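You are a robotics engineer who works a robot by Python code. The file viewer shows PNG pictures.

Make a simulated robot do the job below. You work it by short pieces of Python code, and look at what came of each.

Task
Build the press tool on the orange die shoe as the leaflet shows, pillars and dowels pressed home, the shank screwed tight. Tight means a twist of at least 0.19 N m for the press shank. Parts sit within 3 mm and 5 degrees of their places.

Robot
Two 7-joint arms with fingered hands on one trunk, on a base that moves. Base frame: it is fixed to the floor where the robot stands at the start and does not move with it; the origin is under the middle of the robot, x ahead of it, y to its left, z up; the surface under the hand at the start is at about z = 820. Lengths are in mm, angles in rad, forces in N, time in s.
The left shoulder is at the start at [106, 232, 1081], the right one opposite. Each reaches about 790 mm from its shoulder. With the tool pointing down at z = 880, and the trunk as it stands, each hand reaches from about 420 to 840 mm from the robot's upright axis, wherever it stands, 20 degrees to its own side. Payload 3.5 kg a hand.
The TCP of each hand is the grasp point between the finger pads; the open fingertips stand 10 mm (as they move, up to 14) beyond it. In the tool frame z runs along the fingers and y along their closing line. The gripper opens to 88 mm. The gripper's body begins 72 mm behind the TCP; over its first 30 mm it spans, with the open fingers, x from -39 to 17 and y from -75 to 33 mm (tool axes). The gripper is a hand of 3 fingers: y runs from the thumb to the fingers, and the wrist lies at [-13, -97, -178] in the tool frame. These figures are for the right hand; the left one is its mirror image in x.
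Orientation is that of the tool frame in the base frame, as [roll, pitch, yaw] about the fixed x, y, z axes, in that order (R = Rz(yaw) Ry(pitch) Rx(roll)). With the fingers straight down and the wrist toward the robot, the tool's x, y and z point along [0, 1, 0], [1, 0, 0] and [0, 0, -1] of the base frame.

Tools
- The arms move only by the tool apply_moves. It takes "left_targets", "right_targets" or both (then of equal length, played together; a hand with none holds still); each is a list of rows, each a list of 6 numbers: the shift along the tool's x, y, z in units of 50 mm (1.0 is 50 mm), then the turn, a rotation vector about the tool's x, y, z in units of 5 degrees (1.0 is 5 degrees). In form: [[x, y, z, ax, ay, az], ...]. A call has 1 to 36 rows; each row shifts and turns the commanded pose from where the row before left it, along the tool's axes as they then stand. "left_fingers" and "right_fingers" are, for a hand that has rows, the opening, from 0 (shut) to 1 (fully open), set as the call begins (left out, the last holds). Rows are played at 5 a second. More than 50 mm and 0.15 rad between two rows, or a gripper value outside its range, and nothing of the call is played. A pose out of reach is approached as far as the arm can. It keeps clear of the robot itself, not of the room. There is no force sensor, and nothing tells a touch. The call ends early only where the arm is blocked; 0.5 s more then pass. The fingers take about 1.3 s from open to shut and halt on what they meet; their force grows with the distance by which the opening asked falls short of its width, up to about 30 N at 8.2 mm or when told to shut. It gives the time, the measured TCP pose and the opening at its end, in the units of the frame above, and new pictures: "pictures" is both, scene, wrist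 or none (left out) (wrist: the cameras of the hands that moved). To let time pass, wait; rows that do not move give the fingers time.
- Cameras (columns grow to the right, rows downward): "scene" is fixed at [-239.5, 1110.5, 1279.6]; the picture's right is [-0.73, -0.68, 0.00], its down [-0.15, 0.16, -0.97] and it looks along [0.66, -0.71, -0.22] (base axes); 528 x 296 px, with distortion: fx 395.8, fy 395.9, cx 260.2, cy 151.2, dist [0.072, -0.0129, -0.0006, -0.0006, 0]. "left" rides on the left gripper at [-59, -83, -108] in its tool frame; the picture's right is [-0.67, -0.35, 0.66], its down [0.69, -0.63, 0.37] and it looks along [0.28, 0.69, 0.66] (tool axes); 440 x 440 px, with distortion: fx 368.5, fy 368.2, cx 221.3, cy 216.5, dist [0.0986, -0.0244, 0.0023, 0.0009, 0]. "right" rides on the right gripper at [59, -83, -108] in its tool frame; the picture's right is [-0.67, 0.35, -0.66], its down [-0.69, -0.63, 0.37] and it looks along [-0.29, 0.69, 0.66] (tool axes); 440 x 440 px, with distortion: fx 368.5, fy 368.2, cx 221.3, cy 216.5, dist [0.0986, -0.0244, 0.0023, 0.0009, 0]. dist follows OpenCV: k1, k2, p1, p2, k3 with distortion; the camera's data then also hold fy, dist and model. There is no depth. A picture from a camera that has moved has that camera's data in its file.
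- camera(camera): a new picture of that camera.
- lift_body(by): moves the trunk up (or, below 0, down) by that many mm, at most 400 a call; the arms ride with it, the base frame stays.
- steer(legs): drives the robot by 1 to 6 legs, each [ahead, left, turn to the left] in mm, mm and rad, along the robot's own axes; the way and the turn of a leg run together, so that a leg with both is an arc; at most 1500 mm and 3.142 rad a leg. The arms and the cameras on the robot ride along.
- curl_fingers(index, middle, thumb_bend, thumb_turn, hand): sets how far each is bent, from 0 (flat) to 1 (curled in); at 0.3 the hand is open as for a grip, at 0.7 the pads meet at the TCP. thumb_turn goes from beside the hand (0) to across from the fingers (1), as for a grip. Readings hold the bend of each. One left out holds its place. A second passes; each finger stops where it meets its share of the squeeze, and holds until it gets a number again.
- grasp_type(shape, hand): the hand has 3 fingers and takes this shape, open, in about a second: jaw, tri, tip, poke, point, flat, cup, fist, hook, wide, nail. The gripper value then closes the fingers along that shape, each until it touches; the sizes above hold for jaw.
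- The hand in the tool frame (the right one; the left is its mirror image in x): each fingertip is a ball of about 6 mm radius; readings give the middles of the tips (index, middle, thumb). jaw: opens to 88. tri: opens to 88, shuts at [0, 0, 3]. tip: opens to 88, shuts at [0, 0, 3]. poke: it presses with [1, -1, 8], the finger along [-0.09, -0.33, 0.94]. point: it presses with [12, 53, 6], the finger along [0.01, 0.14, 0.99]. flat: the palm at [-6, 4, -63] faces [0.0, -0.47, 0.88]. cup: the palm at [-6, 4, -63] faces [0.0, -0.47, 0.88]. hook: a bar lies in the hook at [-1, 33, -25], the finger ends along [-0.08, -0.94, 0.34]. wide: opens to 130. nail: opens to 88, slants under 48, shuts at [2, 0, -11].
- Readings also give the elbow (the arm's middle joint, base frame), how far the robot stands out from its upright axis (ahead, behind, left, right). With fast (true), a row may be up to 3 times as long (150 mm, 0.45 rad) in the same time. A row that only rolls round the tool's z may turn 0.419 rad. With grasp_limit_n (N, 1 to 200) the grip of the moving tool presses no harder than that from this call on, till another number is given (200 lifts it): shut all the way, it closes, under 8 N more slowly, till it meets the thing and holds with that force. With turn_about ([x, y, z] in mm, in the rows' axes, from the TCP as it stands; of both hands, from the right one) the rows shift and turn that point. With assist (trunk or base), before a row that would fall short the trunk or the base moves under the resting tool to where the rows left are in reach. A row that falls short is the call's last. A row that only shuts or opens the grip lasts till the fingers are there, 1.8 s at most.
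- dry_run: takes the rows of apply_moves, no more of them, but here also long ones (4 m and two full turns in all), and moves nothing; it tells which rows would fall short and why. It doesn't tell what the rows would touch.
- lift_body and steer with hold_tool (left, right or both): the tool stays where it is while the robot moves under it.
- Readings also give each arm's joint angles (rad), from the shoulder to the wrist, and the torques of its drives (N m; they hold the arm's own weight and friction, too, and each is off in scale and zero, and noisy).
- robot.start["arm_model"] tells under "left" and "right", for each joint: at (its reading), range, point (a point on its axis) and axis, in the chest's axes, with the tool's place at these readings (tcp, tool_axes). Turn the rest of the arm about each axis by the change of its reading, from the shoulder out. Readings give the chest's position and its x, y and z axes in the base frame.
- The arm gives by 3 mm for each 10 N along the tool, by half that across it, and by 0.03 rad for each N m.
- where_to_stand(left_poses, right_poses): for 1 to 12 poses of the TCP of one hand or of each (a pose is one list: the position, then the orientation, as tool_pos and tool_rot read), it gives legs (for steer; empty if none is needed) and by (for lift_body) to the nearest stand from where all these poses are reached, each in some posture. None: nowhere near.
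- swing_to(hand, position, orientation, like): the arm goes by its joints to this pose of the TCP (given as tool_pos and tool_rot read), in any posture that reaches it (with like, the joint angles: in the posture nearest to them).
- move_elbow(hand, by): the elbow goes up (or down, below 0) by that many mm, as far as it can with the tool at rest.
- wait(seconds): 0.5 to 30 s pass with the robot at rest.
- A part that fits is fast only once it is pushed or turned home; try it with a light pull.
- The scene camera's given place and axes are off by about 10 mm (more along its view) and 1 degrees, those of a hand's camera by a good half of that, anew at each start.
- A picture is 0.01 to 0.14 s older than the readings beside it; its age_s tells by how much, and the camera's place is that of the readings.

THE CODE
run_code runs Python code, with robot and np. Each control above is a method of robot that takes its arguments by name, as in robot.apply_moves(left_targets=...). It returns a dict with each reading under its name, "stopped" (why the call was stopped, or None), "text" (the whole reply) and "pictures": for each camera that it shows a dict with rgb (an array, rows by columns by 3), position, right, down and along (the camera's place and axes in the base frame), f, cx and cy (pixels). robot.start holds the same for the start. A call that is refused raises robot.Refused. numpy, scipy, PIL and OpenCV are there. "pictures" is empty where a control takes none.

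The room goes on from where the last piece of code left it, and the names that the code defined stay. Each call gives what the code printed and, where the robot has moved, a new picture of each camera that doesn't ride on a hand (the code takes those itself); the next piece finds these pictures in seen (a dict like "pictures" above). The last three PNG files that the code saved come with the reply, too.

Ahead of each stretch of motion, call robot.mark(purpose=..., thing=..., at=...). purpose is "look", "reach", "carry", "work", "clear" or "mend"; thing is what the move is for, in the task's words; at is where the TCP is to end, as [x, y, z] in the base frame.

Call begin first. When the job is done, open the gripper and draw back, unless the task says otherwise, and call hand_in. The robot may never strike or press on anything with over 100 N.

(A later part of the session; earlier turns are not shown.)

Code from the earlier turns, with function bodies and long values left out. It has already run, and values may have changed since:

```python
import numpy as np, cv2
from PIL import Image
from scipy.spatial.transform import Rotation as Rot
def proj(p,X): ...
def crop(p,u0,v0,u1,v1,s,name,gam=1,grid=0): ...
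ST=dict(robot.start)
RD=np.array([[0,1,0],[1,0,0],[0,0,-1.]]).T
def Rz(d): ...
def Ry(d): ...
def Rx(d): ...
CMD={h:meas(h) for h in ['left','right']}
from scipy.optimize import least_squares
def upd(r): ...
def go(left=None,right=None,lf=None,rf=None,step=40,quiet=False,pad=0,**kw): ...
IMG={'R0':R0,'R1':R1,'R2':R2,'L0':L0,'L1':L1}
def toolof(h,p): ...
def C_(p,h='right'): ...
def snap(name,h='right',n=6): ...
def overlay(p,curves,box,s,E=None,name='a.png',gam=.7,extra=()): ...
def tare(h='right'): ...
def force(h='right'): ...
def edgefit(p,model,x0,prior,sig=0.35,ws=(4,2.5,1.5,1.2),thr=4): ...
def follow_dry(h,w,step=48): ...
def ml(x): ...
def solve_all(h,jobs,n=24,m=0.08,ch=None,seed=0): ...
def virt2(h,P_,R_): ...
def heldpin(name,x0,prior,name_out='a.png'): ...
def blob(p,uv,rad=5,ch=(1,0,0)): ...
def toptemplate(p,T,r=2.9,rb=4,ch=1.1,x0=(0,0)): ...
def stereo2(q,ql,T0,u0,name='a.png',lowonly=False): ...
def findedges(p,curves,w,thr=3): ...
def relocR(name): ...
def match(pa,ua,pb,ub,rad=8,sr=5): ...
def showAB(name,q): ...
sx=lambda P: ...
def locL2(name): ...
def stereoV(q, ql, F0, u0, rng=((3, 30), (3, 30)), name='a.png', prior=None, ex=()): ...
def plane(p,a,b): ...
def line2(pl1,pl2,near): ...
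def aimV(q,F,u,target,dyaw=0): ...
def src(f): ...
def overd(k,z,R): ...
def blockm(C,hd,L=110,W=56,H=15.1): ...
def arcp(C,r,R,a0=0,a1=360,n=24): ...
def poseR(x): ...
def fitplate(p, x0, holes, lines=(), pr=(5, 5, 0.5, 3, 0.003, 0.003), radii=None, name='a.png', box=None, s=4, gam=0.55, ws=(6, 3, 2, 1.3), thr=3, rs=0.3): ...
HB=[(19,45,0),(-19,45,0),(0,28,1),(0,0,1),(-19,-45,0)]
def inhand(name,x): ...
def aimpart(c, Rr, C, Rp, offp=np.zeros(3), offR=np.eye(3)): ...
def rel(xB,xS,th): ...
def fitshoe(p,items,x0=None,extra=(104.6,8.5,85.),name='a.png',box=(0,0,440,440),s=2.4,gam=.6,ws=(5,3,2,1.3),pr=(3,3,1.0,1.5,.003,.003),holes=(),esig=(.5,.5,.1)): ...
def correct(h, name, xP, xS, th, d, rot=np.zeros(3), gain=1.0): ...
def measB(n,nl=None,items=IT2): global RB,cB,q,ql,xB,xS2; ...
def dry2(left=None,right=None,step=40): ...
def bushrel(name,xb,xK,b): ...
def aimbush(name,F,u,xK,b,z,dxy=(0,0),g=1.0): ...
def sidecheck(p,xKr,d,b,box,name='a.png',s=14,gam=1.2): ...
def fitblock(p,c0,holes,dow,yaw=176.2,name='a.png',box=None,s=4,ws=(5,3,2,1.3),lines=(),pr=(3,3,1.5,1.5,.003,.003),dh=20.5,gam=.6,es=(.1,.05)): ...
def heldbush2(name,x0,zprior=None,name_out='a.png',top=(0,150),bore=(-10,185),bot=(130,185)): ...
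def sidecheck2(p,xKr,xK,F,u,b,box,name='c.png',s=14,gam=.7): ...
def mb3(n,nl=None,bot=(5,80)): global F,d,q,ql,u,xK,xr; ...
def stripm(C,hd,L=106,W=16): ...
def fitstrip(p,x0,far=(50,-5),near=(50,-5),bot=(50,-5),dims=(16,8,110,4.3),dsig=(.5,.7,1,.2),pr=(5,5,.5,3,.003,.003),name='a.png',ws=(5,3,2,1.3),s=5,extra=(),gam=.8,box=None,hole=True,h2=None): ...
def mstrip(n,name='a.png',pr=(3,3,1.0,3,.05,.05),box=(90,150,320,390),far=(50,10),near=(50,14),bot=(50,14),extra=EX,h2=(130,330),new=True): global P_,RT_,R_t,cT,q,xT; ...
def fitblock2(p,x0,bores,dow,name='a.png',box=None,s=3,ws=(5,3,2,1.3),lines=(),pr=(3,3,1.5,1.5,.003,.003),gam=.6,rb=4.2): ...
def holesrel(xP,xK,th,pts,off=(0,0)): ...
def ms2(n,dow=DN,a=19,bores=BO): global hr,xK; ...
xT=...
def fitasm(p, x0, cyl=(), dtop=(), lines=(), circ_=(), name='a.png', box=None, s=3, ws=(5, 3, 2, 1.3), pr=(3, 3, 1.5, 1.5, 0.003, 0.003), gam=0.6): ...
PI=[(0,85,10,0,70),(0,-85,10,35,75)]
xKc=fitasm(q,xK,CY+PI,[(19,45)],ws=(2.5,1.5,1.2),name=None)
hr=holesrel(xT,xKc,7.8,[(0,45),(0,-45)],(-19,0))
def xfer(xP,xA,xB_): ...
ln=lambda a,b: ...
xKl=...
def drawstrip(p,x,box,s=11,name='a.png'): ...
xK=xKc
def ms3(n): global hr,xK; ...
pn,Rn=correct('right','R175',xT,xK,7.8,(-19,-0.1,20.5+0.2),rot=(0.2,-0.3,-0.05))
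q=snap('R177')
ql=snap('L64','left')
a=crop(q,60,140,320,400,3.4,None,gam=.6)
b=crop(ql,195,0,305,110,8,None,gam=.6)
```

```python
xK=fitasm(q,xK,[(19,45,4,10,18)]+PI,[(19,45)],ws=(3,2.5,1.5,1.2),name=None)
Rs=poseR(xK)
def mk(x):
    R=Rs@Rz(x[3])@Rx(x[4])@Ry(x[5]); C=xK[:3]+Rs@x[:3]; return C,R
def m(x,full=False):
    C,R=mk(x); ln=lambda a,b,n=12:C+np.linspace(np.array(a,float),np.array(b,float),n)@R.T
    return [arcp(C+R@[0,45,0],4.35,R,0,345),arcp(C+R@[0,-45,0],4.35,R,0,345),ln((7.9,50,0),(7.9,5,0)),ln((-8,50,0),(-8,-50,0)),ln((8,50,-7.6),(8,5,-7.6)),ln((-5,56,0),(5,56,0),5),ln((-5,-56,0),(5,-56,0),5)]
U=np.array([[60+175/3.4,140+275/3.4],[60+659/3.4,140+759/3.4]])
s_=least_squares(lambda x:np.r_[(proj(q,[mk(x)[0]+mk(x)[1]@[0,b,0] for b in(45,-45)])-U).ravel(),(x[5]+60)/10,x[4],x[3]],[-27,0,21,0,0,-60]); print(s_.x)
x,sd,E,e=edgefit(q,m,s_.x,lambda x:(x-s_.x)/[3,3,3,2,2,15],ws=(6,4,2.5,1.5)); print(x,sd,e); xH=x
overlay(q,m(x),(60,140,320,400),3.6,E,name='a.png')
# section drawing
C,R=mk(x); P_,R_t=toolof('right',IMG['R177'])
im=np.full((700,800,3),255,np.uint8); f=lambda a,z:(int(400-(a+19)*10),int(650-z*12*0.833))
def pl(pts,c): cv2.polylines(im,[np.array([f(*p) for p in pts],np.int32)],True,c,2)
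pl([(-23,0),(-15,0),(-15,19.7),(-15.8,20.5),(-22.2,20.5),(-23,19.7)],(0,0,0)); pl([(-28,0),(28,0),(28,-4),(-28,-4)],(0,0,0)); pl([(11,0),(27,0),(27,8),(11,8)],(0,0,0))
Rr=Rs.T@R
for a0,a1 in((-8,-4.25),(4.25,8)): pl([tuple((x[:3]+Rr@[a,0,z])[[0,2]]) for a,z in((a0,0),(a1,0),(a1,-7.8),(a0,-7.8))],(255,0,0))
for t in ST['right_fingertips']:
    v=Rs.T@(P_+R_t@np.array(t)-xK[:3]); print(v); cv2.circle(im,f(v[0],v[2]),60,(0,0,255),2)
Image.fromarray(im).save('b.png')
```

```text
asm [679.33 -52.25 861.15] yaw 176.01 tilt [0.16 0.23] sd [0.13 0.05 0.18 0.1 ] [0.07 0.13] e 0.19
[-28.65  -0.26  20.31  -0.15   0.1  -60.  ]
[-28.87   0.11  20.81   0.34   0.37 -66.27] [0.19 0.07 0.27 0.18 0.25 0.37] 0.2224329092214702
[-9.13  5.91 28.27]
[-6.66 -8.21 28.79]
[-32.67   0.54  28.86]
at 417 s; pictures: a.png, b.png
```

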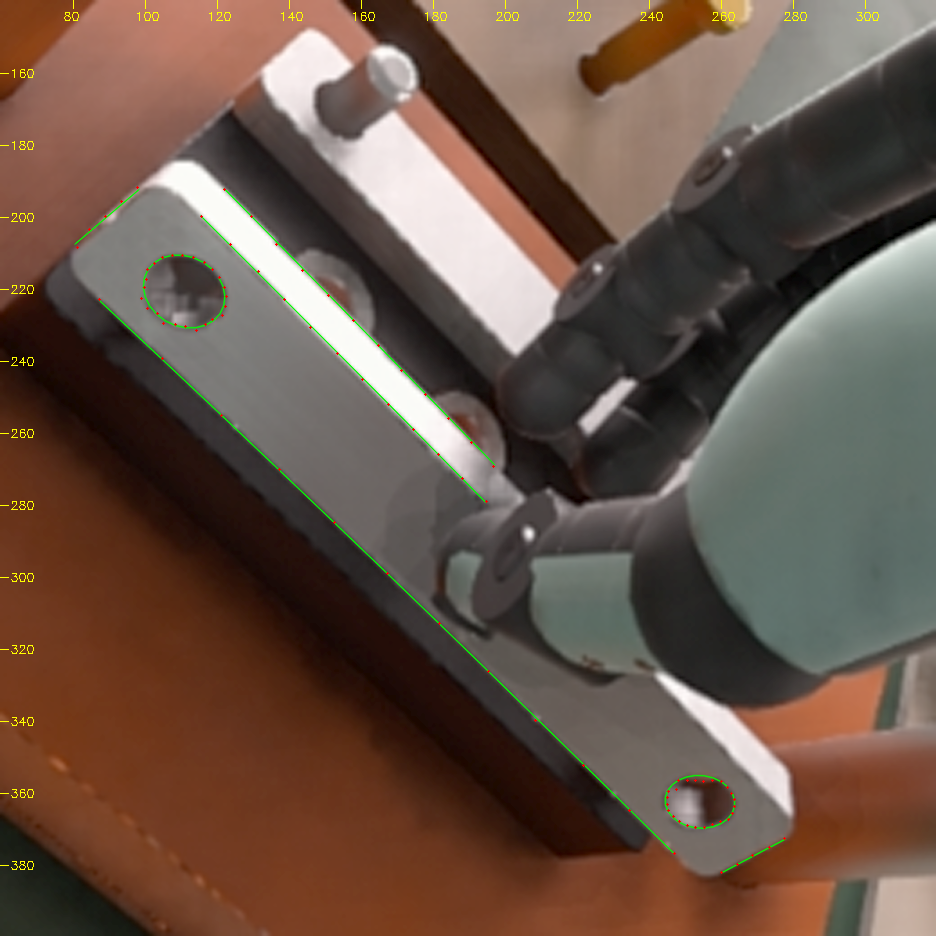

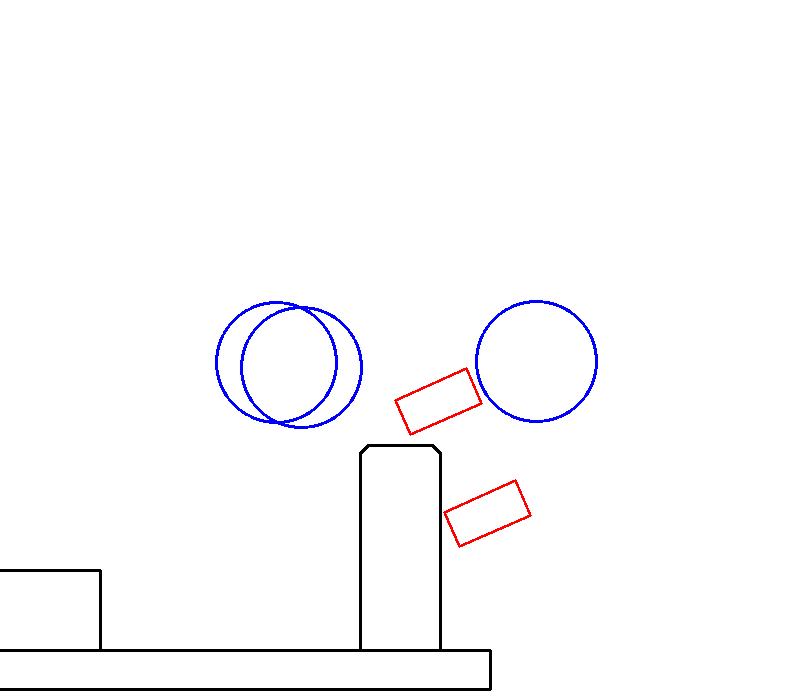

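```python
robot.mark(purpose="mend",thing="guide strip",at=[683,-54,892])
p0,R=CMD['right']; tare()
go(right=[(p0+Rs@[2,0,0.3],R,2),(p0+Rs@[4.3,0,1.1],R,2.5),(p0+Rs@[7.2,0,2.6],R,1.7)]); force()
def mh(n,nl,guess):
    global q,ql,xK,Rs,xH
    q=snap(n); xK=fitasm(q,xK,[(19,45,4,10,18)]+PI,[(19,45)],ws=(5,3,2,1.2),name=None); Rs=poseR(xK)
    ql=snap(nl,'left'); P_,R_t=toolof('right',IMG[n]); print([ (Rs.T@(P_+R_t@np.array(t)-xK[:3])).round(1) for t in ST['right_fingertips']])
    ph=np.radians(guess); Bc=np.array([-23.2+4.25*np.cos(ph),21.2-4.25*np.sin(ph)]); c=Bc+7.8*np.array([-np.sin(ph),np.cos(ph)])
    x0=np.array([c[0],0,c[1],0,0,-guess]); x,sd,E,e=edgefit(q,lambda x:[c_ for i,c_ in enumerate(m(x)) if i!=4],x0,lambda x:(x-x0)/[3,3,3,2,2,15],ws=(8,6,4,2.5,1.5)); print(x,e); xH=x
    a=overlay(q,m(x),(60,140,320,400),3.4,E,name=None,gam=.6); b=crop(ql,195,0,305,110,8,None,gam=.6)
    Image.fromarray(np.hstack([a[:880],b[:880]])).save('a.png')
mh('R178','L65',45)
```

```text
right t 418.5 pos [691.7 -54.3 894.8] err [-0.74  0.86  0.49] deg [ 0.41 -0.01 -0.28] w 12.4 q [ 1.8   0.74 -1.4   1.47 -2.46  1.39 -2.41]
["right joints allow a turn about the tool's z of: [1.396, -0.524]"]
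force on thing ~ [-0.   0.4  0.4] dtau [ 0.45  0.38 -0.08 -0.18 -0.03  0.    0.05]
R178 tool [692.4  -55.06 895.74] err [-0.04  0.1   1.44] [ 0.48 -0.12 -0.29] tips [[4.6, 10.6, 3.1], [-9.6, 12.6, 3.0], [0.3, -13.2, 2.2]]
asm [679.33 -52.73 861.28] yaw 175.87 tilt [0.12 0.06] sd [0.12 0.05 0.17 0.09] [0.06 0.12] e 0.19
L65 tool [ 677.28 -310.8   899.78] err [-2.72 -0.8  -0.22] [0.08 0.12 0.03] tips [[-5.3, 16.9, 3.8], [9.8, 16.2, 2.1], [-0.7, -18.2, 2.4]]
[array([-2.7,  6.2, 31.2]), array([-0.2, -7.9, 31.8]), array([-26.4,   1.1,  32.3])]
[-25.61   0.12  24.12   0.37   0.44 -45.75] 0.18233660661117712
at 419 s; pictures: scene, a.png
```

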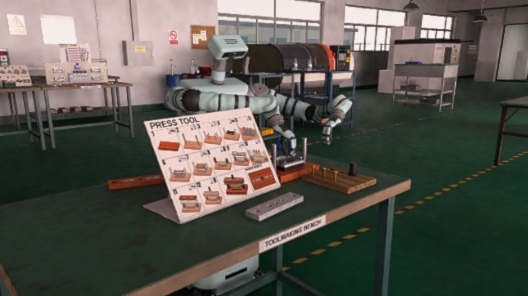

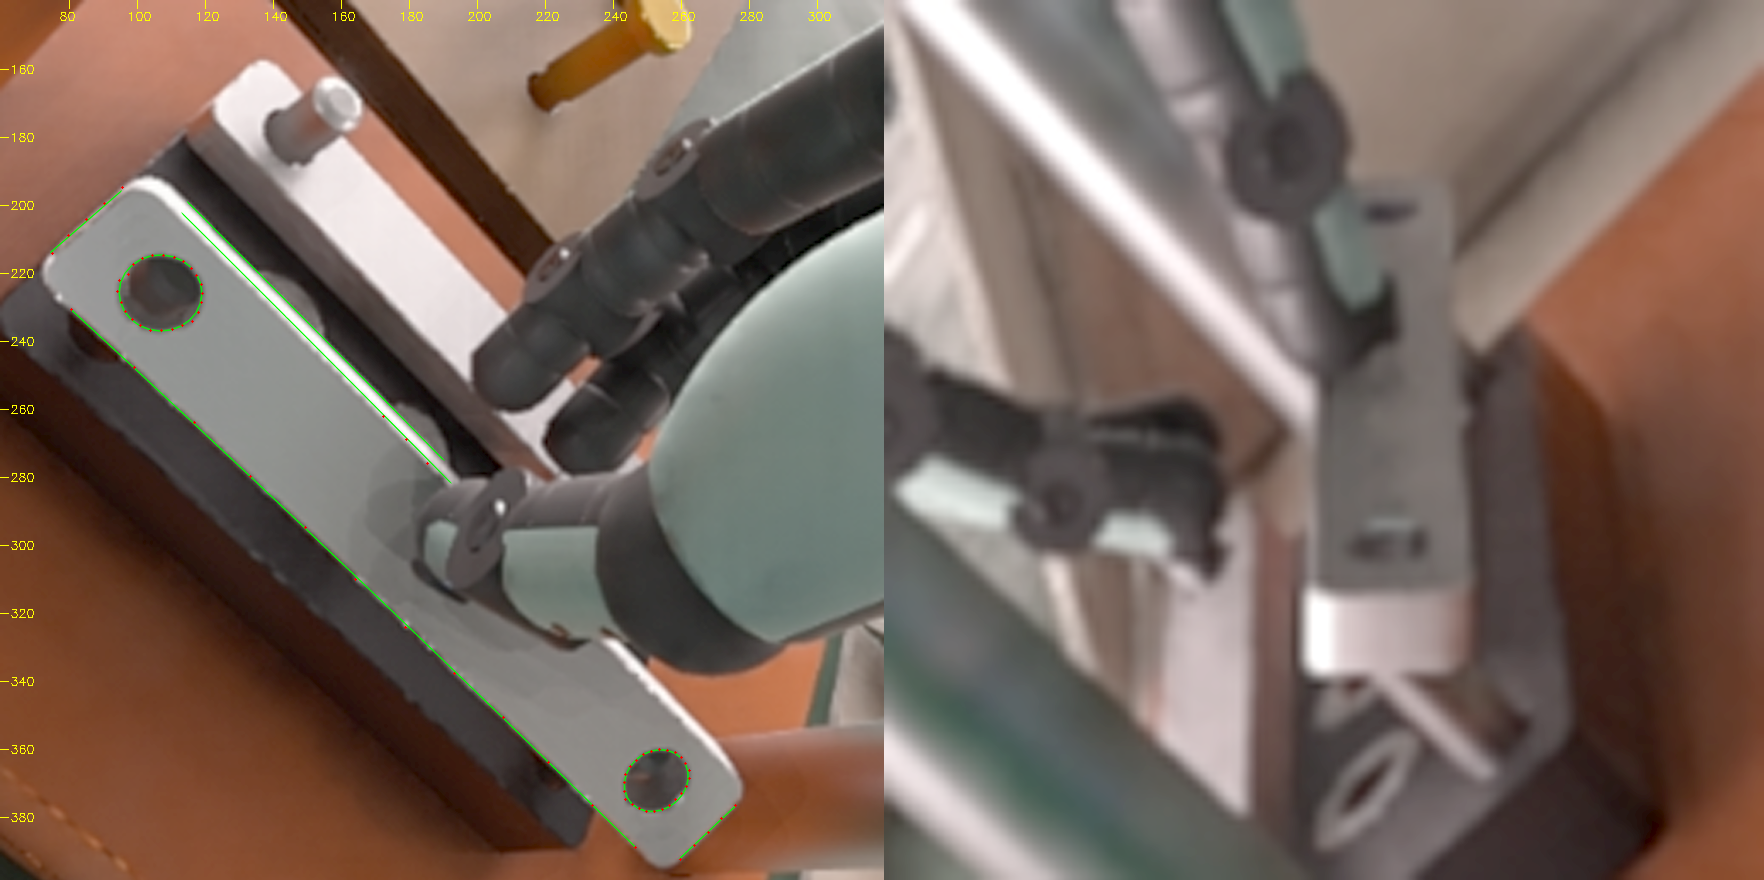

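```python
p0,R=CMD['right']
go(right=[(p0+Rs@[2.9,0,0.4],R,1.5),(p0+Rs@[5.4,0,0.7],R,1.3),(p0+Rs@[7.6,0,0.0],R,1.3),(p0+Rs@[8.6,0,-1.6],R,1.3)]); force()
mh('R179','L66',12)
```

```text
right t 420.5 pos [682.2 -52.3 894.2] err [-1.66  2.24  1.48] deg [ 0.41 -0.01 -0.28] w 12.4 q [ 1.8   0.72 -1.4   1.42 -2.45  1.37 -2.43]
["right joints allow a turn about the tool's z of: [1.396, -0.524]"]
force on thing ~ [0.4 0.6 0.5] dtau [ 0.43  0.51 -0.16 -0.17  0.04  0.02  0.02]
R179 tool [682.97 -53.43 893.72] err [-0.89  1.11  1.  ] [ 0.56  0.01 -0.21] tips [[4.6, 10.6, 3.1], [-9.6, 12.6, 3.0], [-1.0, -12.0, 2.1]]
asm [679.13 -52.4  861.06] yaw 175.95 tilt [0.16 0.02] sd [0.1  0.05 0.16 0.08] [0.06 0.11] e 0.22
L66 tool [ 677.27 -311.02  899.77] err [-2.73 -1.02 -0.23] [0.08 0.11 0.03] tips [[-5.3, 16.9, 3.8], [9.8, 16.2, 2.1], [-0.7, -18.2, 2.4]]
[array([ 6.6,  5.5, 29.5]), array([ 9. , -8.6, 30. ]), array([-15.8,  -0.8,  30.6])]
[-23.03   0.14  32.22   1.1    2.15 -40.13] 0.47270490448670127
at 420 s; pictures: scene, a.png
```

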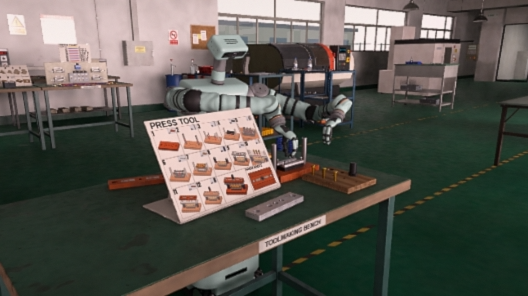

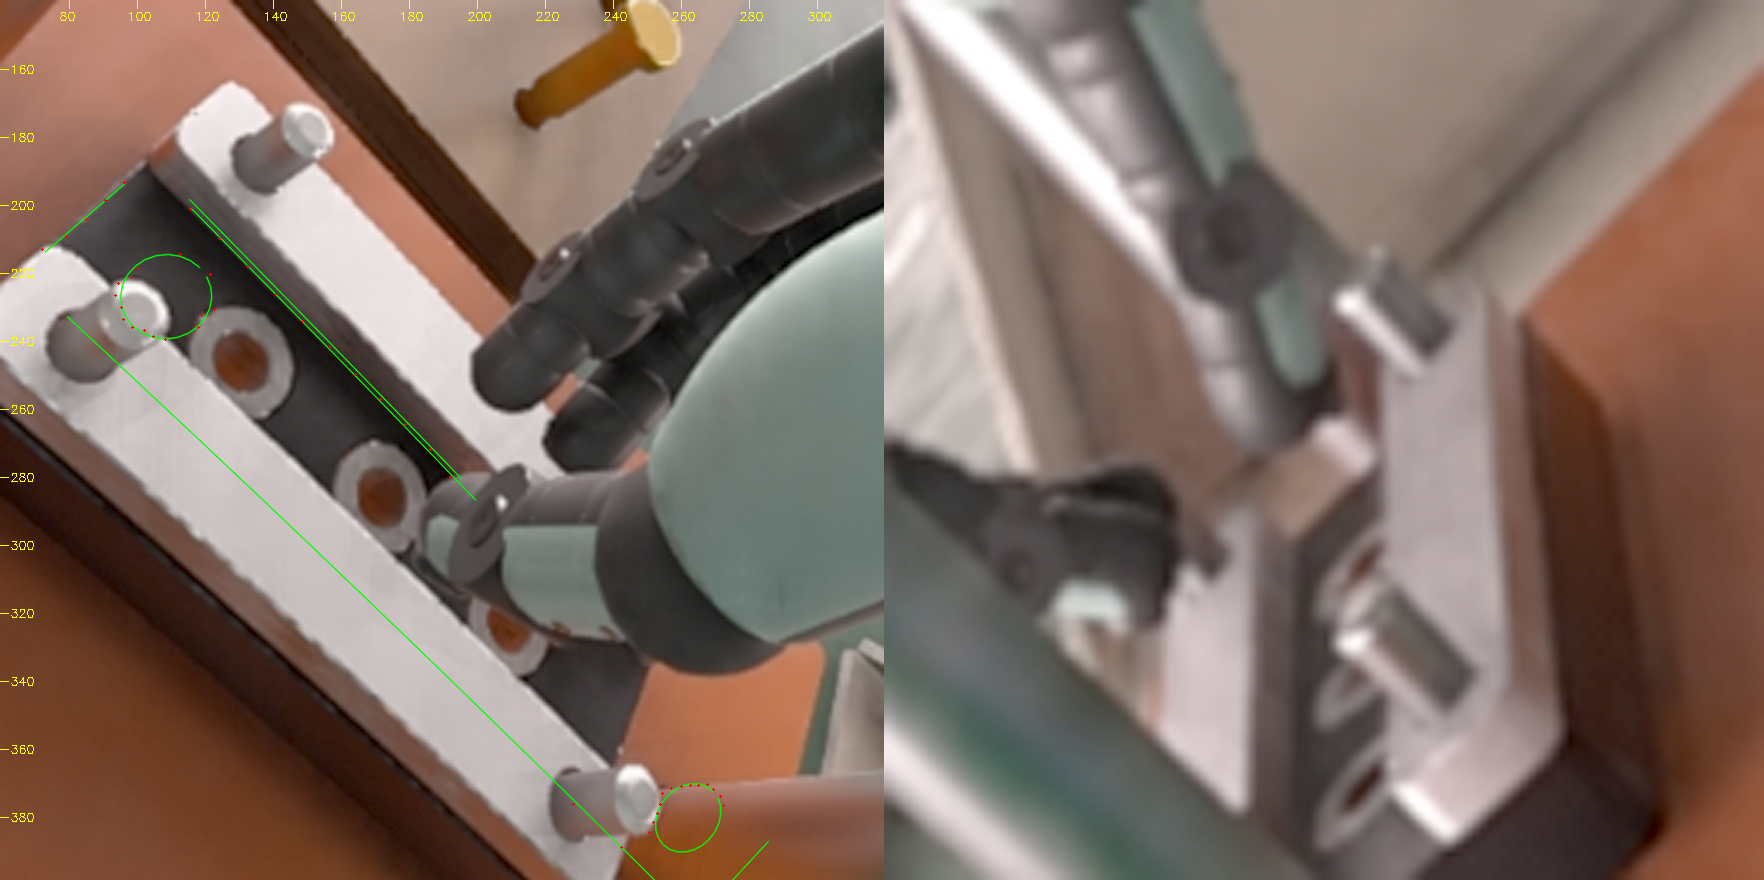

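```python
p,R=CMD['right']; CY_=np.array([961.5,-158,830.]); RY=Rz(153)@RD
wr=[(p+[0,0,16],R,16),((740,-58,915),Rz(174)@RD),((880,-125,900),Rz(160)@RD),(np.r_[CY_[:2]+[1.5,-1.5],866],RY,30)]
print(dry2(None,wr+[(np.r_[CY_[:2],829],RY)]))
robot.mark(purpose="reach",thing="stripper plate",at=[961,-158,830])
go(right=wr,rf=0.8,grasp_limit_n=200)
q=snap('R180'); overlay(q,blockm(CY_,153),(0,0,440,440),2.4,name='a.png',gam=.8);
```

```text
(12, 'every row is in reach\nright fingertips at the last pose, as now bent (base frame): [[948.0, -157.0, 826.0], [953.0, -144.0, 826.0], [971.0, -163.0, 827.0]]')
right t 423.9 pos [ 963.  -158.3  864.5] err [ 0.   1.2 -1.5] deg [ 0.43  0.08 -0.17] w 69.0 q [ 2.12  0.44 -1.64  2.23 -2.56  2.05 -1.26]
["right joints allow a turn about the tool's z of: [4.712, -1.745]"]
R180 tool [ 962.96 -159.15  864.07] err [-0.04  0.35 -1.93] [ 0.58 -0.07 -0.21] tips [[5.2, 41.0, 3.0], [-8.4, 41.3, 2.6], [-0.1, -41.6, 2.1]]
at 424 s; pictures: scene, a.png
```

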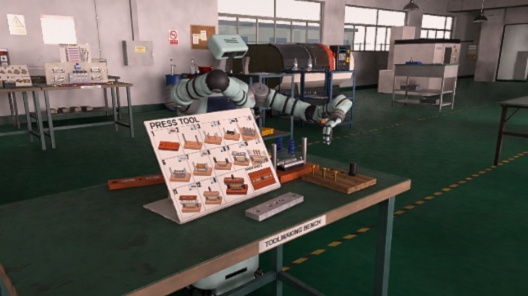

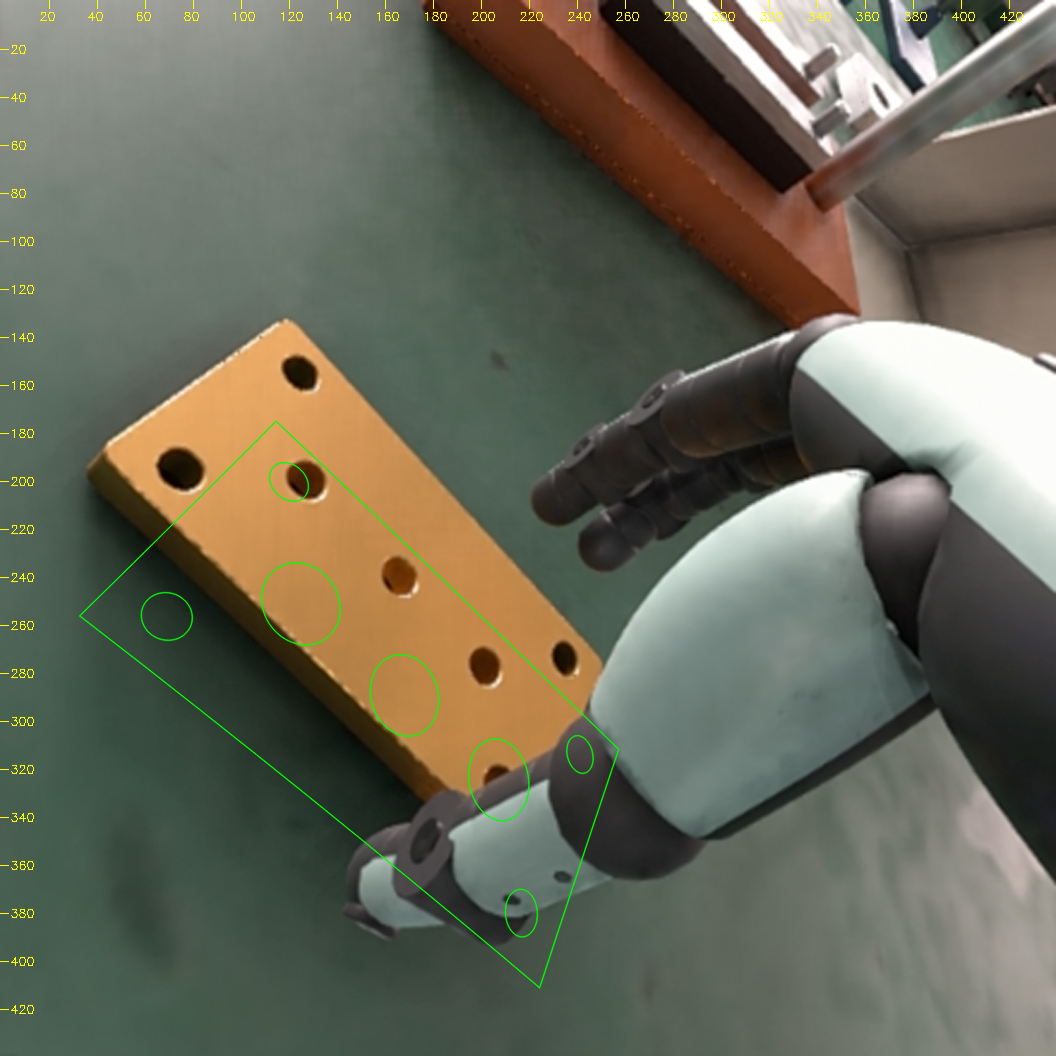

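```python
uv=np.array([[124,154.5],[75,195],[127,199],[166,239],[201,277],[234.5,273]]); ab=np.array([[19,45,0],[-19,45,0],[0,28,0],[0,0,0],[0,-28,0],[19,-45,0]])
s_=least_squares(lambda x:(proj(q,x[:3]+ab@Rz(x[3]).T)-uv).ravel(),[940,-170,830,153]); print(s_.x,s_.fun.round(1))
HY=[(19,45,0),(-19,45,0),(0,28,1),(0,0,1),(0,-28,1),(19,-45,0)]
xY=fitplate(q,np.r_[s_.x,0,0],HY,radii=[4.3,4.3],pr=(5,5,3,3,.003,.003),box=(25,120,265,345),ws=(3,2,1.3),name=None)
print([ (xY[:3]+poseR(xY)@v).round(1) for v in ab.tolist()+[[-19,-45,0]]])
R=poseR(xY)
def m2(x):
    W,L,th=x; ln=lambda a,b,n=12:xY[:3]+np.linspace(np.array(a,float),np.array(b,float),n)@R.T
    return [ln((W/2,50,0),(W/2,-45,0)),ln((-W/2,50,0),(-W/2,-30,0)),ln((-W/2,50,-th),(-W/2,-30,-th)),ln((-22,L/2,0),(22,L/2,0))]
x,sd,E,e=edgefit(q,m2,[55,112,10],lambda x:(x-[55,112,10])/3,ws=(3,2,1.3)); print(x,sd,e); overlay(q,m2(x),(25,120,265,345),4,E,name='a.png',gam=.6); cY,RYr=inhand('R180',xY)
```

```text
[ 935.78 -161.54  829.09  149.51] [ 0.3  0.2 -0.3 -0.2 -0.1  0.2 -0.3  0.2  0.4 -0.7 -0.   0.2]
plate [ 936.04 -161.53  829.27] yaw 149.33 tilt [0.1  0.15] r [4.22 4.3 ] sd [0.09 0.07 0.14 0.08] [0.11 0.11] e 0.23
[array([ 896.7, -190.5,  829.3]), array([ 929.4, -209.9,  829.2]), array([ 921.8, -185.6,  829.3]), array([ 936. , -161.5,  829.3]), array([ 950.3, -137.4,  829.3]), array([ 942.7, -113.1,  829.3]), array([ 975.3, -132.5,  829.2])]
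[ 56.07 112.1    9.6 ] [0.12 0.09 0.14] 0.1529803740297529
in tool [14.76 22.72 34.74] rel [0.04 0.52 3.46]
at 424 s; pictures: a.png
```

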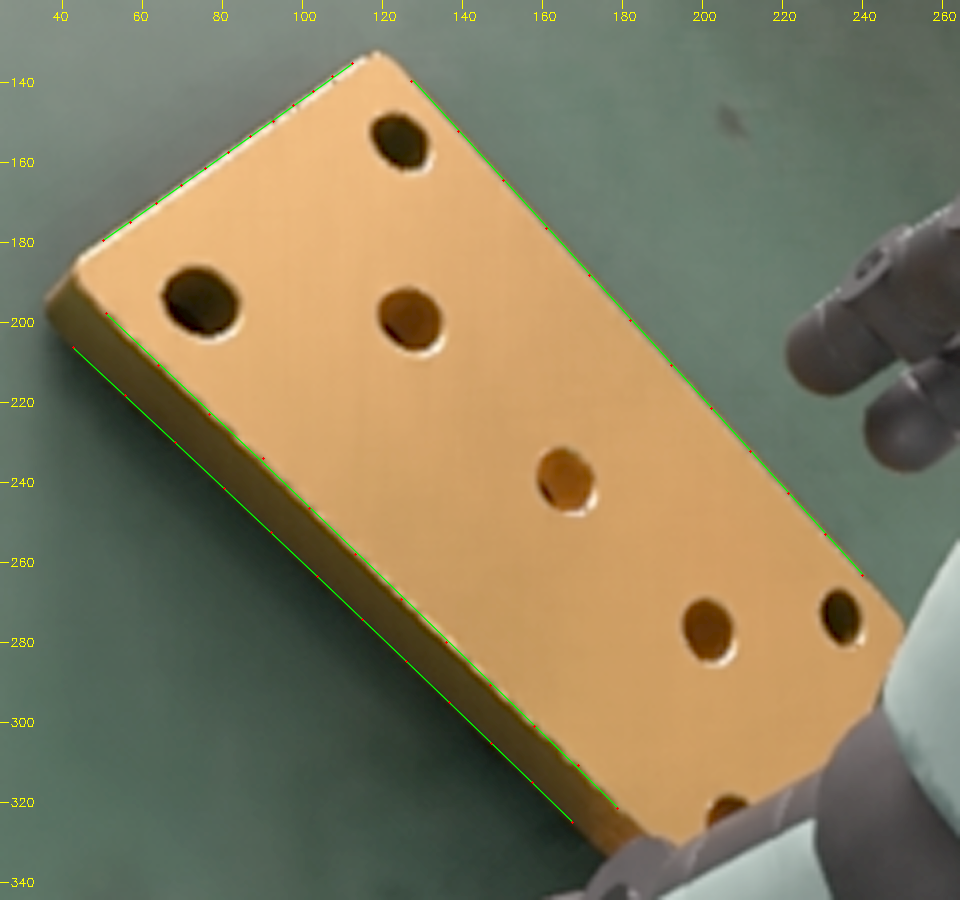

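```python
q0=C_(IMG['R134']); print(proj(q0,[xY[:3]+poseR(xY)@v for v in([19,-45,0],[0,-28,0],[0,0,0],[-19,-45,0])]))
P_,R_t=toolof('right',IMG['R180']); p,R=CMD['right']
dyaw=xY[3]-np.degrees(np.arctan2(R_t[1,1],R_t[0,1]))%360; Rn=Rz(dyaw)@R
pg=p+R_t@np.array([cY[0]+1.2,cY[1],0])+[0,0,-(cY[2]-2.0)]
go(right=[(pg+[0,0,14],Rn,15),(pg,Rn,6)],rf=0.75); tare()
go(right=[(pg+[0,0,-3],Rn,1.5)]); force(); print(ST['right_fingertips'])
q=snap('R181')
HY=[(19,45,0),(-19,45,0),(0,28,1),(0,0,1),(-19,-45,0)]
xY=fitplate(q,xY[:6],HY,radii=[4.22,4.3],pr=(5,5,3,3,.003,.003),ws=(6,4,2,1.3),name='a.png',box=(40,130,320,430),s=3); cY,RYr=inhand('R181',xY)
```

```text
[[75.72 96.05]
 [49.35 50.69]
 [67.14 20.04]
 [-7.14 43.77]]
right t 426.2 pos [ 934.4 -162.5  833. ] err [-1.1   0.8  -0.19] deg [ 0.28  0.14 -0.09] w 66.8 q [ 2.08  0.39 -1.73  2.1  -2.56  1.95 -1.21]
["right joints allow a turn about the tool's z of: [4.712, -1.745]"]
right t 426.9 pos [ 934.2 -163.4  830.4] err [-1.3  -0.1   0.21] deg [ 0.28  0.14 -0.09] w 66.8 q [ 2.08  0.39 -1.74  2.09 -2.57  1.95 -1.21]
["right joints allow a turn about the tool's z of: [4.712, -1.745]"]
force on thing ~ [ 0.  -0.5 -0.4] dtau [-0.08 -0.3   0.05 -0.01 -0.03 -0.07 -0.01]
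[[4.7, 39.1, 4.2], [-9.5, 39.5, 3.3], [0.2, -39.0, 3.1]]
R181 tool [ 933.85 -163.32  831.08] err [-1.64 -0.01  0.89] [ 0.43 -0.03 -0.11] tips [[4.7, 39.1, 4.2], [-9.5, 39.5, 3.3], [0.2, -39.0, 3.1]]
plate [ 936.42 -161.95  830.26] yaw 149.46 tilt [0.12 0.14] r [4.24 4.31] sd [0.05 0.07 0.09 0.07] [0.12 0.09] e 0.22
in tool [-2.48 -1.52  0.84] rel [ 0.01  0.35 -0.03]
at 427 s; pictures: scene, a.png
```

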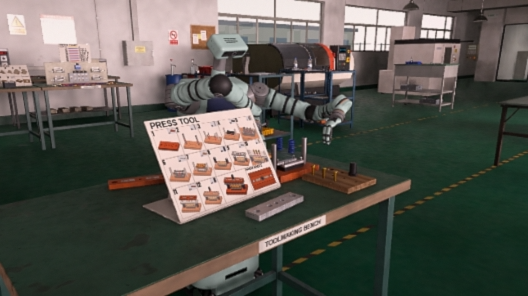

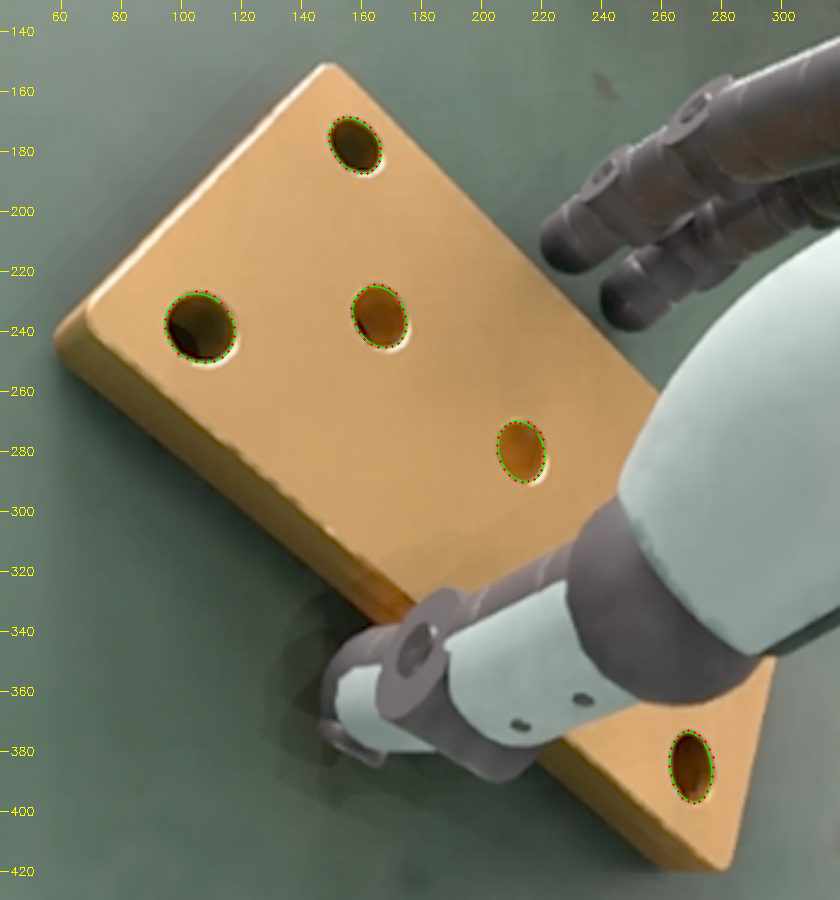

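```python
p,R=CMD['right']; P_,R_t=toolof('right',IMG['R181'])
pg=p+R_t@[-1.1,-1.0,0]+[0,0,-2.0]
go(right=[(pg,R,1.5)],quiet=True); force()
robot.mark(purpose="carry",thing="stripper plate",at=[679,-52,879])
go(right=[(pg,R)],rf=0.0,grasp_limit_n=24); print(ST['right_fingertips'])
def mplate(n,holes=HY,name='a.png',pr=(3,3,2,3,.05,.05),box=(40,130,320,430),radii=(4.24,4.31)):
    global q,xY,cY,RYr,P_,R_t
    q=snap(n); P_,R_t=toolof('right',IMG[n]); Rp=R_t@RYr; yaw=np.degrees(np.arctan2(Rp[1,0],Rp[0,0]))%360; rv=Rot.from_matrix(Rp@Rz(-yaw)).as_rotvec()
    xY=fitplate(q,np.r_[P_+R_t@cY,yaw,rv[:2]],holes,radii=list(radii),pr=pr,ws=(6,4,2,1.3),name=name,box=box,s=3,rs=.05); cY,RYr=inhand(n,xY)
mplate('R182',name=None)
go(right=[(pg+[0,0,14],R,5)]); print(ST['right_fingertips']); force()
mplate('R183')
```

```text
["right joints allow a turn about the tool's z of: [4.712, -2.967]"]
force on thing ~ [ 0.6 -0.  -1.5] dtau [-0.07 -0.82 -0.54  0.47  0.11  0.01 -0.02]
right t 428.4 pos [ 935.4 -163.   828.6] err [-1.52 -0.14  0.41] deg [ 0.24  0.3  -0.03] w 55.7 q [ 2.08  0.39 -1.74  2.1  -2.57  1.95 -1.2 ]
["right joints allow a turn about the tool's z of: [4.712, -2.967]"]
[[5.1, 32.9, 2.9], [-9.1, 32.9, 3.1], [0.6, -34.6, 3.1]]
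R182 tool [ 935.68 -162.71  829.43] err [-1.24  0.15  1.24] [ 0.38  0.   -0.1 ] tips [[5.1, 32.9, 2.9], [-9.1, 32.9, 3.1], [0.6, -34.6, 3.1]]
plate [ 936.07 -161.61  829.6 ] yaw 149.46 tilt [-0.04  0.06] r [4.25 4.32] sd [0.06 0.08 0.1  0.08] [0.18 0.11] e 0.21
in tool [-1.15  0.22 -0.16] rel [ 0.17  0.4  -0.03]
right t 429.5 pos [ 934.  -163.9  842.7] err [-2.92 -1.04  0.51] deg [ 0.24  0.3  -0.03] w 46.3 q [ 2.1   0.4  -1.72  2.1  -2.54  1.96 -1.22]
["right joints allow a turn about the tool's z of: [4.712, -1.745]"]
[[5.2, 30.5, 4.1], [-9.9, 30.4, 2.5], [0.1, -32.5, 3.1]]
force on thing ~ [-0.2 -0.3  3.6] dtau [ 1.36  0.33  0.88 -0.52 -0.24  0.05  0.03]
R183 tool [ 935.29 -163.11  843.6 ] err [-1.63 -0.25  1.4 ] [ 0.47  0.04 -0.15] tips [[5.2, 30.5, 4.1], [-9.9, 30.4, 2.5], [0.1, -32.5, 3.1]]
plate [ 935.35 -161.87  842.75] yaw 149.24 tilt [0.79 0.2 ] r [4.24 4.31] sd [0.06 0.09 0.1  0.09] [0.2  0.11] e 0.22
in tool [-1.09  0.58  0.85] rel [-0.3  -0.19  0.15]
at 430 s; pictures: scene, a.png
```

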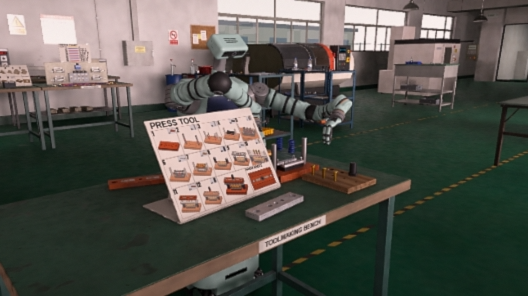

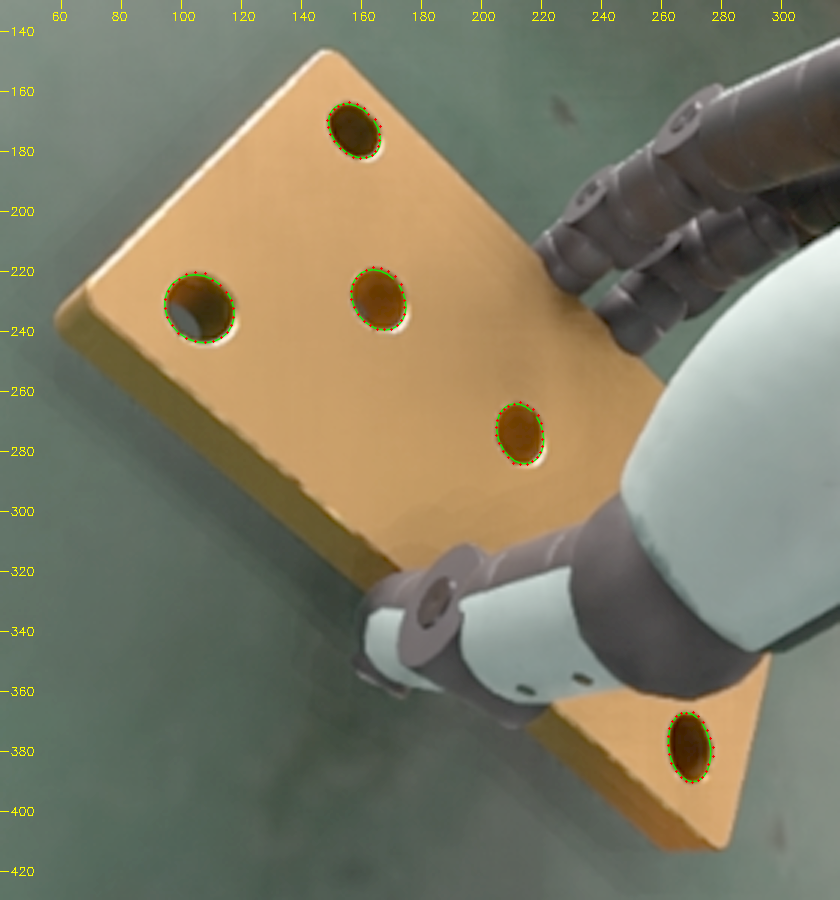

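```python
K0=np.r_[679.1,-52.2,861.0]; OFFP=np.array([-1.3,1.1,0.9]); OFFR=Rot.from_rotvec(np.radians([0.35,0.05,-0.2])).as_matrix()
pc,Rc=aimpart(cY,RYr,K0+[0,0,20.5+9.6+5.5],Rz(176.2),OFFP,OFFR)
p,R=CMD['right']
wp=[((905,-140,853),Rz(6)@R,30),((820,-80,880),Rz(20)@R),(pc+[75,-5,6],Rc),(pc+[15,-1,3],Rc,35),(pc,Rc,10)]
print(follow_dry('right',wp))
go(right=wp); tare()
mplate('R184',name='b.png'); ql=snap('L67','left')
a=crop(q,0,0,440,440,2,None,gam=.6); b=crop(ql,170,0,317,147,6,None,gam=.6)
Image.fromarray(np.hstack([a,b[:880,:880]])).save('a.png'); print(ST['right_fingertips'])
```

```text
(11, 'every row is in reach\nright fingertips at the last pose, as now bent (base frame): [[649.0, -56.0, 893.0], [650.0, -41.0, 894.0], [712.0, -55.0, 895.0]]')
right t 432.8 pos [680.2 -53.  898.7] err [-0.7   1.42  2.14] deg [ 0.03  0.16 -0.34] w 45.7 q [ 1.96  0.74 -1.66  1.41 -2.2   1.16 -2.26]
["right joints allow a turn about the tool's z of: [1.396, -0.524]"]
R184 tool [680.75 -52.23 898.76] err [-0.15  2.19  2.2 ] [ 0.11  0.09 -0.37] tips [[6.1, 30.8, 4.4], [-9.9, 30.4, 2.5], [0.1, -32.5, 3.1]]
plate [680.27 -51.27 897.45] yaw 176.28 tilt [-0.55  0.08] r [4.31 4.33] sd [0.09 0.05 0.1  0.09] [0.16 0.18] e 0.27
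in tool [-0.94  0.55  1.3 ] rel [-0.32  0.12 -0.1 ]
L67 tool [ 676.91 -310.82  899.52] err [-3.09 -0.82 -0.48] [0.07 0.09 0.03] tips [[-5.3, 16.9, 3.8], [9.8, 16.2, 2.1], [-0.7, -18.2, 2.4]]
[[6.1, 30.8, 4.4], [-9.9, 30.4, 2.5], [0.1, -32.5, 3.1]]
at 433 s; pictures: scene, b.png, a.png
```

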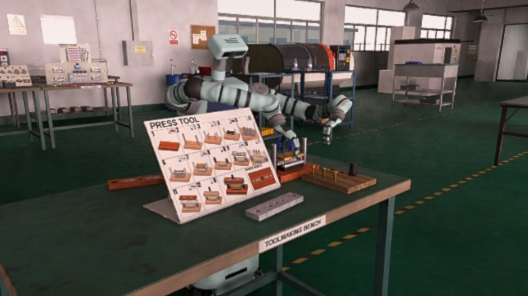

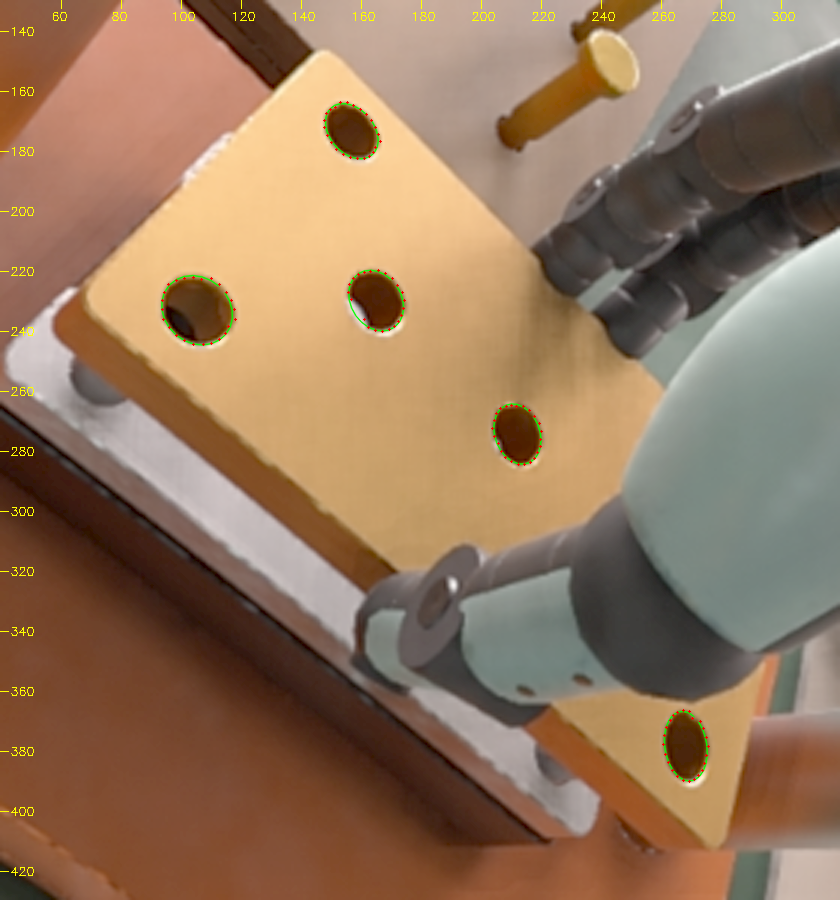

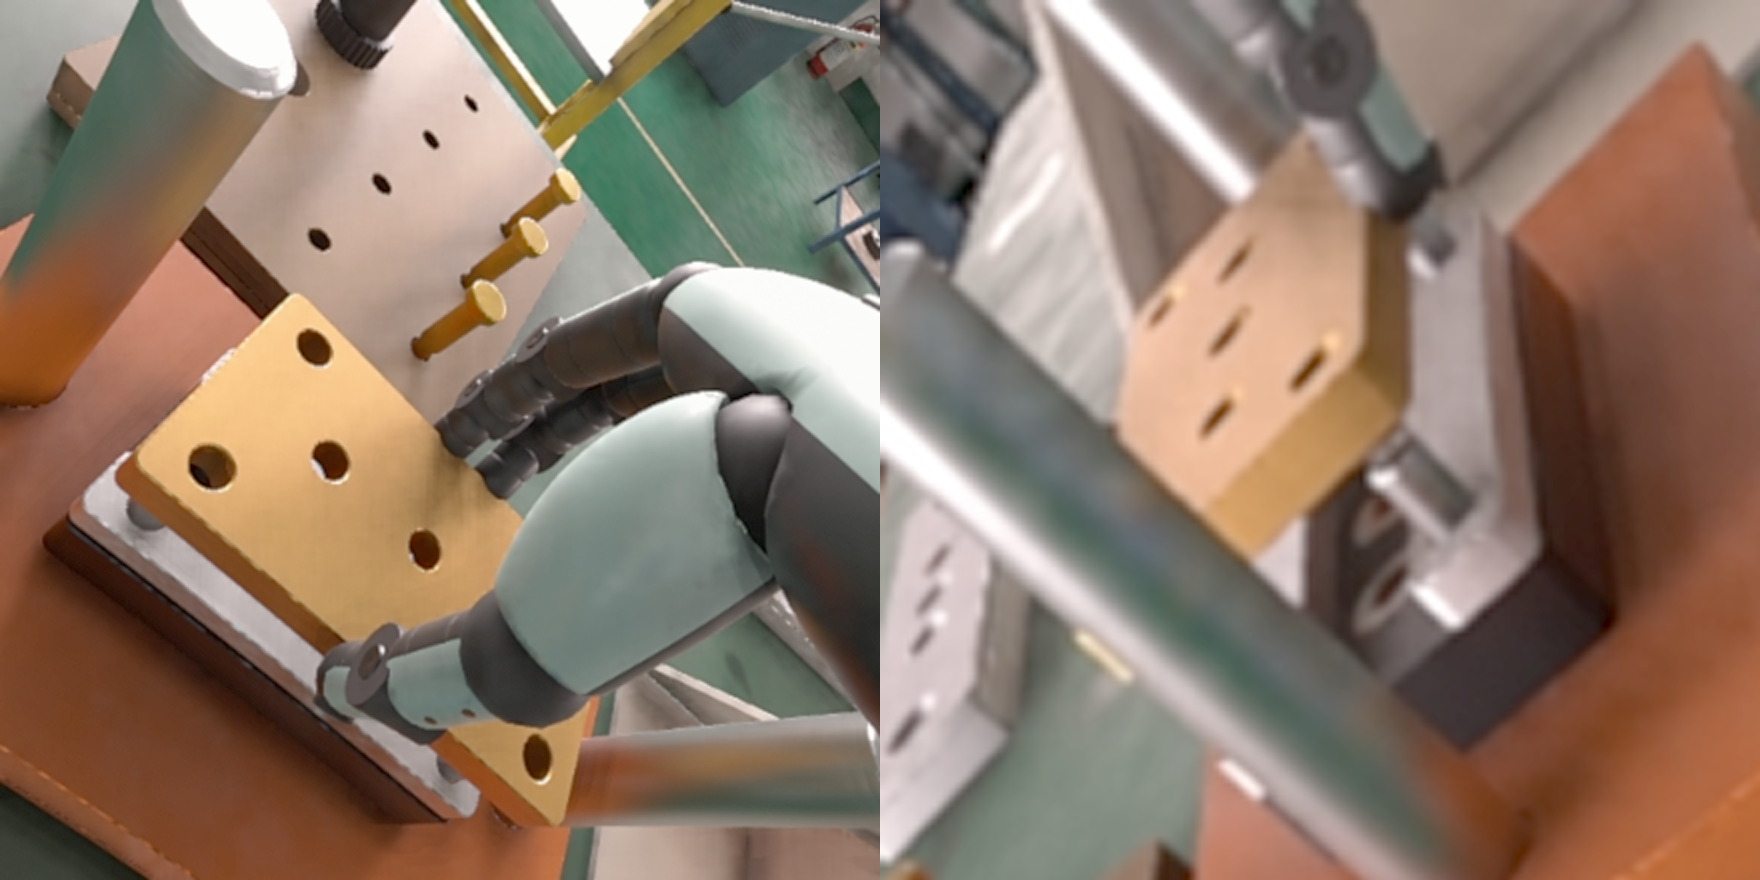

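```python
PI2=[(0,85,10,14,79),(0,-85,10,34,74)]; TOPR=[(0,85,89.6,7.7)]
def asmfit(q,x0,ws=(6,4,2.5,1.5,1.2),name=None): return fitasm(q,x0,PI2,circ_=TOPR,ws=ws,name=name,s=2.4)
for n in('R142','R143'):
    q0=C_(IMG[n]); P0,R0=toolof('right',IMG[n]); xb0=fitplate(q0,np.r_[P0+R0@[-0.6,-1.75,-1.7],176.4,0,0],HB,radii=[4.3,8.15],pr=(5,5,3,3,.05,.05),name=None,rs=.1)
    xa=asmfit(q0,np.r_[679,-52.2,860.5,176.15,0,0]); holesrel(xb0,xa,16,[(19,45),(-19,45),(19,-45),(-19,-45)])
print('---- now')
xK=asmfit(q,np.r_[K0,176.2,0,0],name='a.png'); H4=[(19,45),(-19,45),(19,-45),(-19,-45)]; holesrel(xY,xK,9.6,H4)
SL_=[((-26.9,50,7.8),(-26.9,-50,7.8)),((-24,55.8,7.8),(-19,55.8,7.8)),((-24,-56,7.6),(-20,-56,7.6))]
xK2=fitasm(q,xK,PI2,circ_=TOPR,lines=SL_,ws=(2.5,1.5,1.2),name='b.png',box=(20,200,300,430),s=3.5); holesrel(xY,xK2,9.6,H4)
```

```text
plate [679.35 -51.84 897.43] yaw 176.50 tilt [1.59 0.38] r [4.33 8.16] sd [0.08 0.05 0.1  0.09] [0.16 0.17] e 0.25
asm [679.58 -52.72 860.57] yaw 175.88 tilt [-0.06  0.22] sd [0.14 0.09 0.19 0.09] [0.06 0.11] e 0.15
hole (19, 45) rel dowel top [ 0.03 -1.08 -0.83]
hole (-19, 45) rel dowel top [ 0.03 -1.5  -1.01]
hole (19, -45) rel dowel top [ 1.   -1.04  1.74]
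hole (-19, -45) rel dowel top [ 1.   -1.46  1.57]
rot [-1.64 -0.27  0.62]
plate [678.63 -51.36 890.88] yaw 176.52 tilt [-0.1   0.17] r [4.34 8.19] sd [0.08 0.05 0.1  0.08] [0.15 0.16] e 0.26
asm [678.43 -52.52 859.41] yaw 175.77 tilt [0.   0.18] sd [0.13 0.09 0.17 0.08] [0.06 0.11] e 0.10
hole (19, 45) rel dowel top [-0.62 -0.89 -4.95]
hole (-19, 45) rel dowel top [-0.61 -1.39 -4.94]
hole (19, -45) rel dowel top [ 0.56 -0.89 -5.11]
hole (-19, -45) rel dowel top [ 0.56 -1.38 -5.11]
rot [0.1  0.01 0.75]
---- now
asm [679.02 -51.87 860.99] yaw 175.78 tilt [-0.02  0.24] sd [0.14 0.09 0.18 0.08] [0.05 0.11] e 0.16
hole (19, 45) rel dowel top [-1.47 -0.42  6.71]
hole (-19, 45) rel dowel top [-1.47 -0.75  6.84]
hole (19, -45) rel dowel top [-0.69 -0.41  5.89]
hole (-19, -45) rel dowel top [-0.69 -0.74  6.02]
rot [0.52 0.2  0.5 ]
asm [679.04 -51.64 861.65] yaw 175.96 tilt [0.12 0.43] sd [0.07 0.03 0.07 0.05] [0.04 0.08] e 0.31
hole (19, 45) rel dowel top [-1.24 -0.3   6.09]
hole (-19, 45) rel dowel top [-1.24 -0.51  6.35]
hole (19, -45) rel dowel top [-0.75 -0.29  5.07]
hole (-19, -45) rel dowel top [-0.75 -0.5   5.34]
rot [0.64 0.4  0.32]
at 433 s; pictures: a.png, b.png
```

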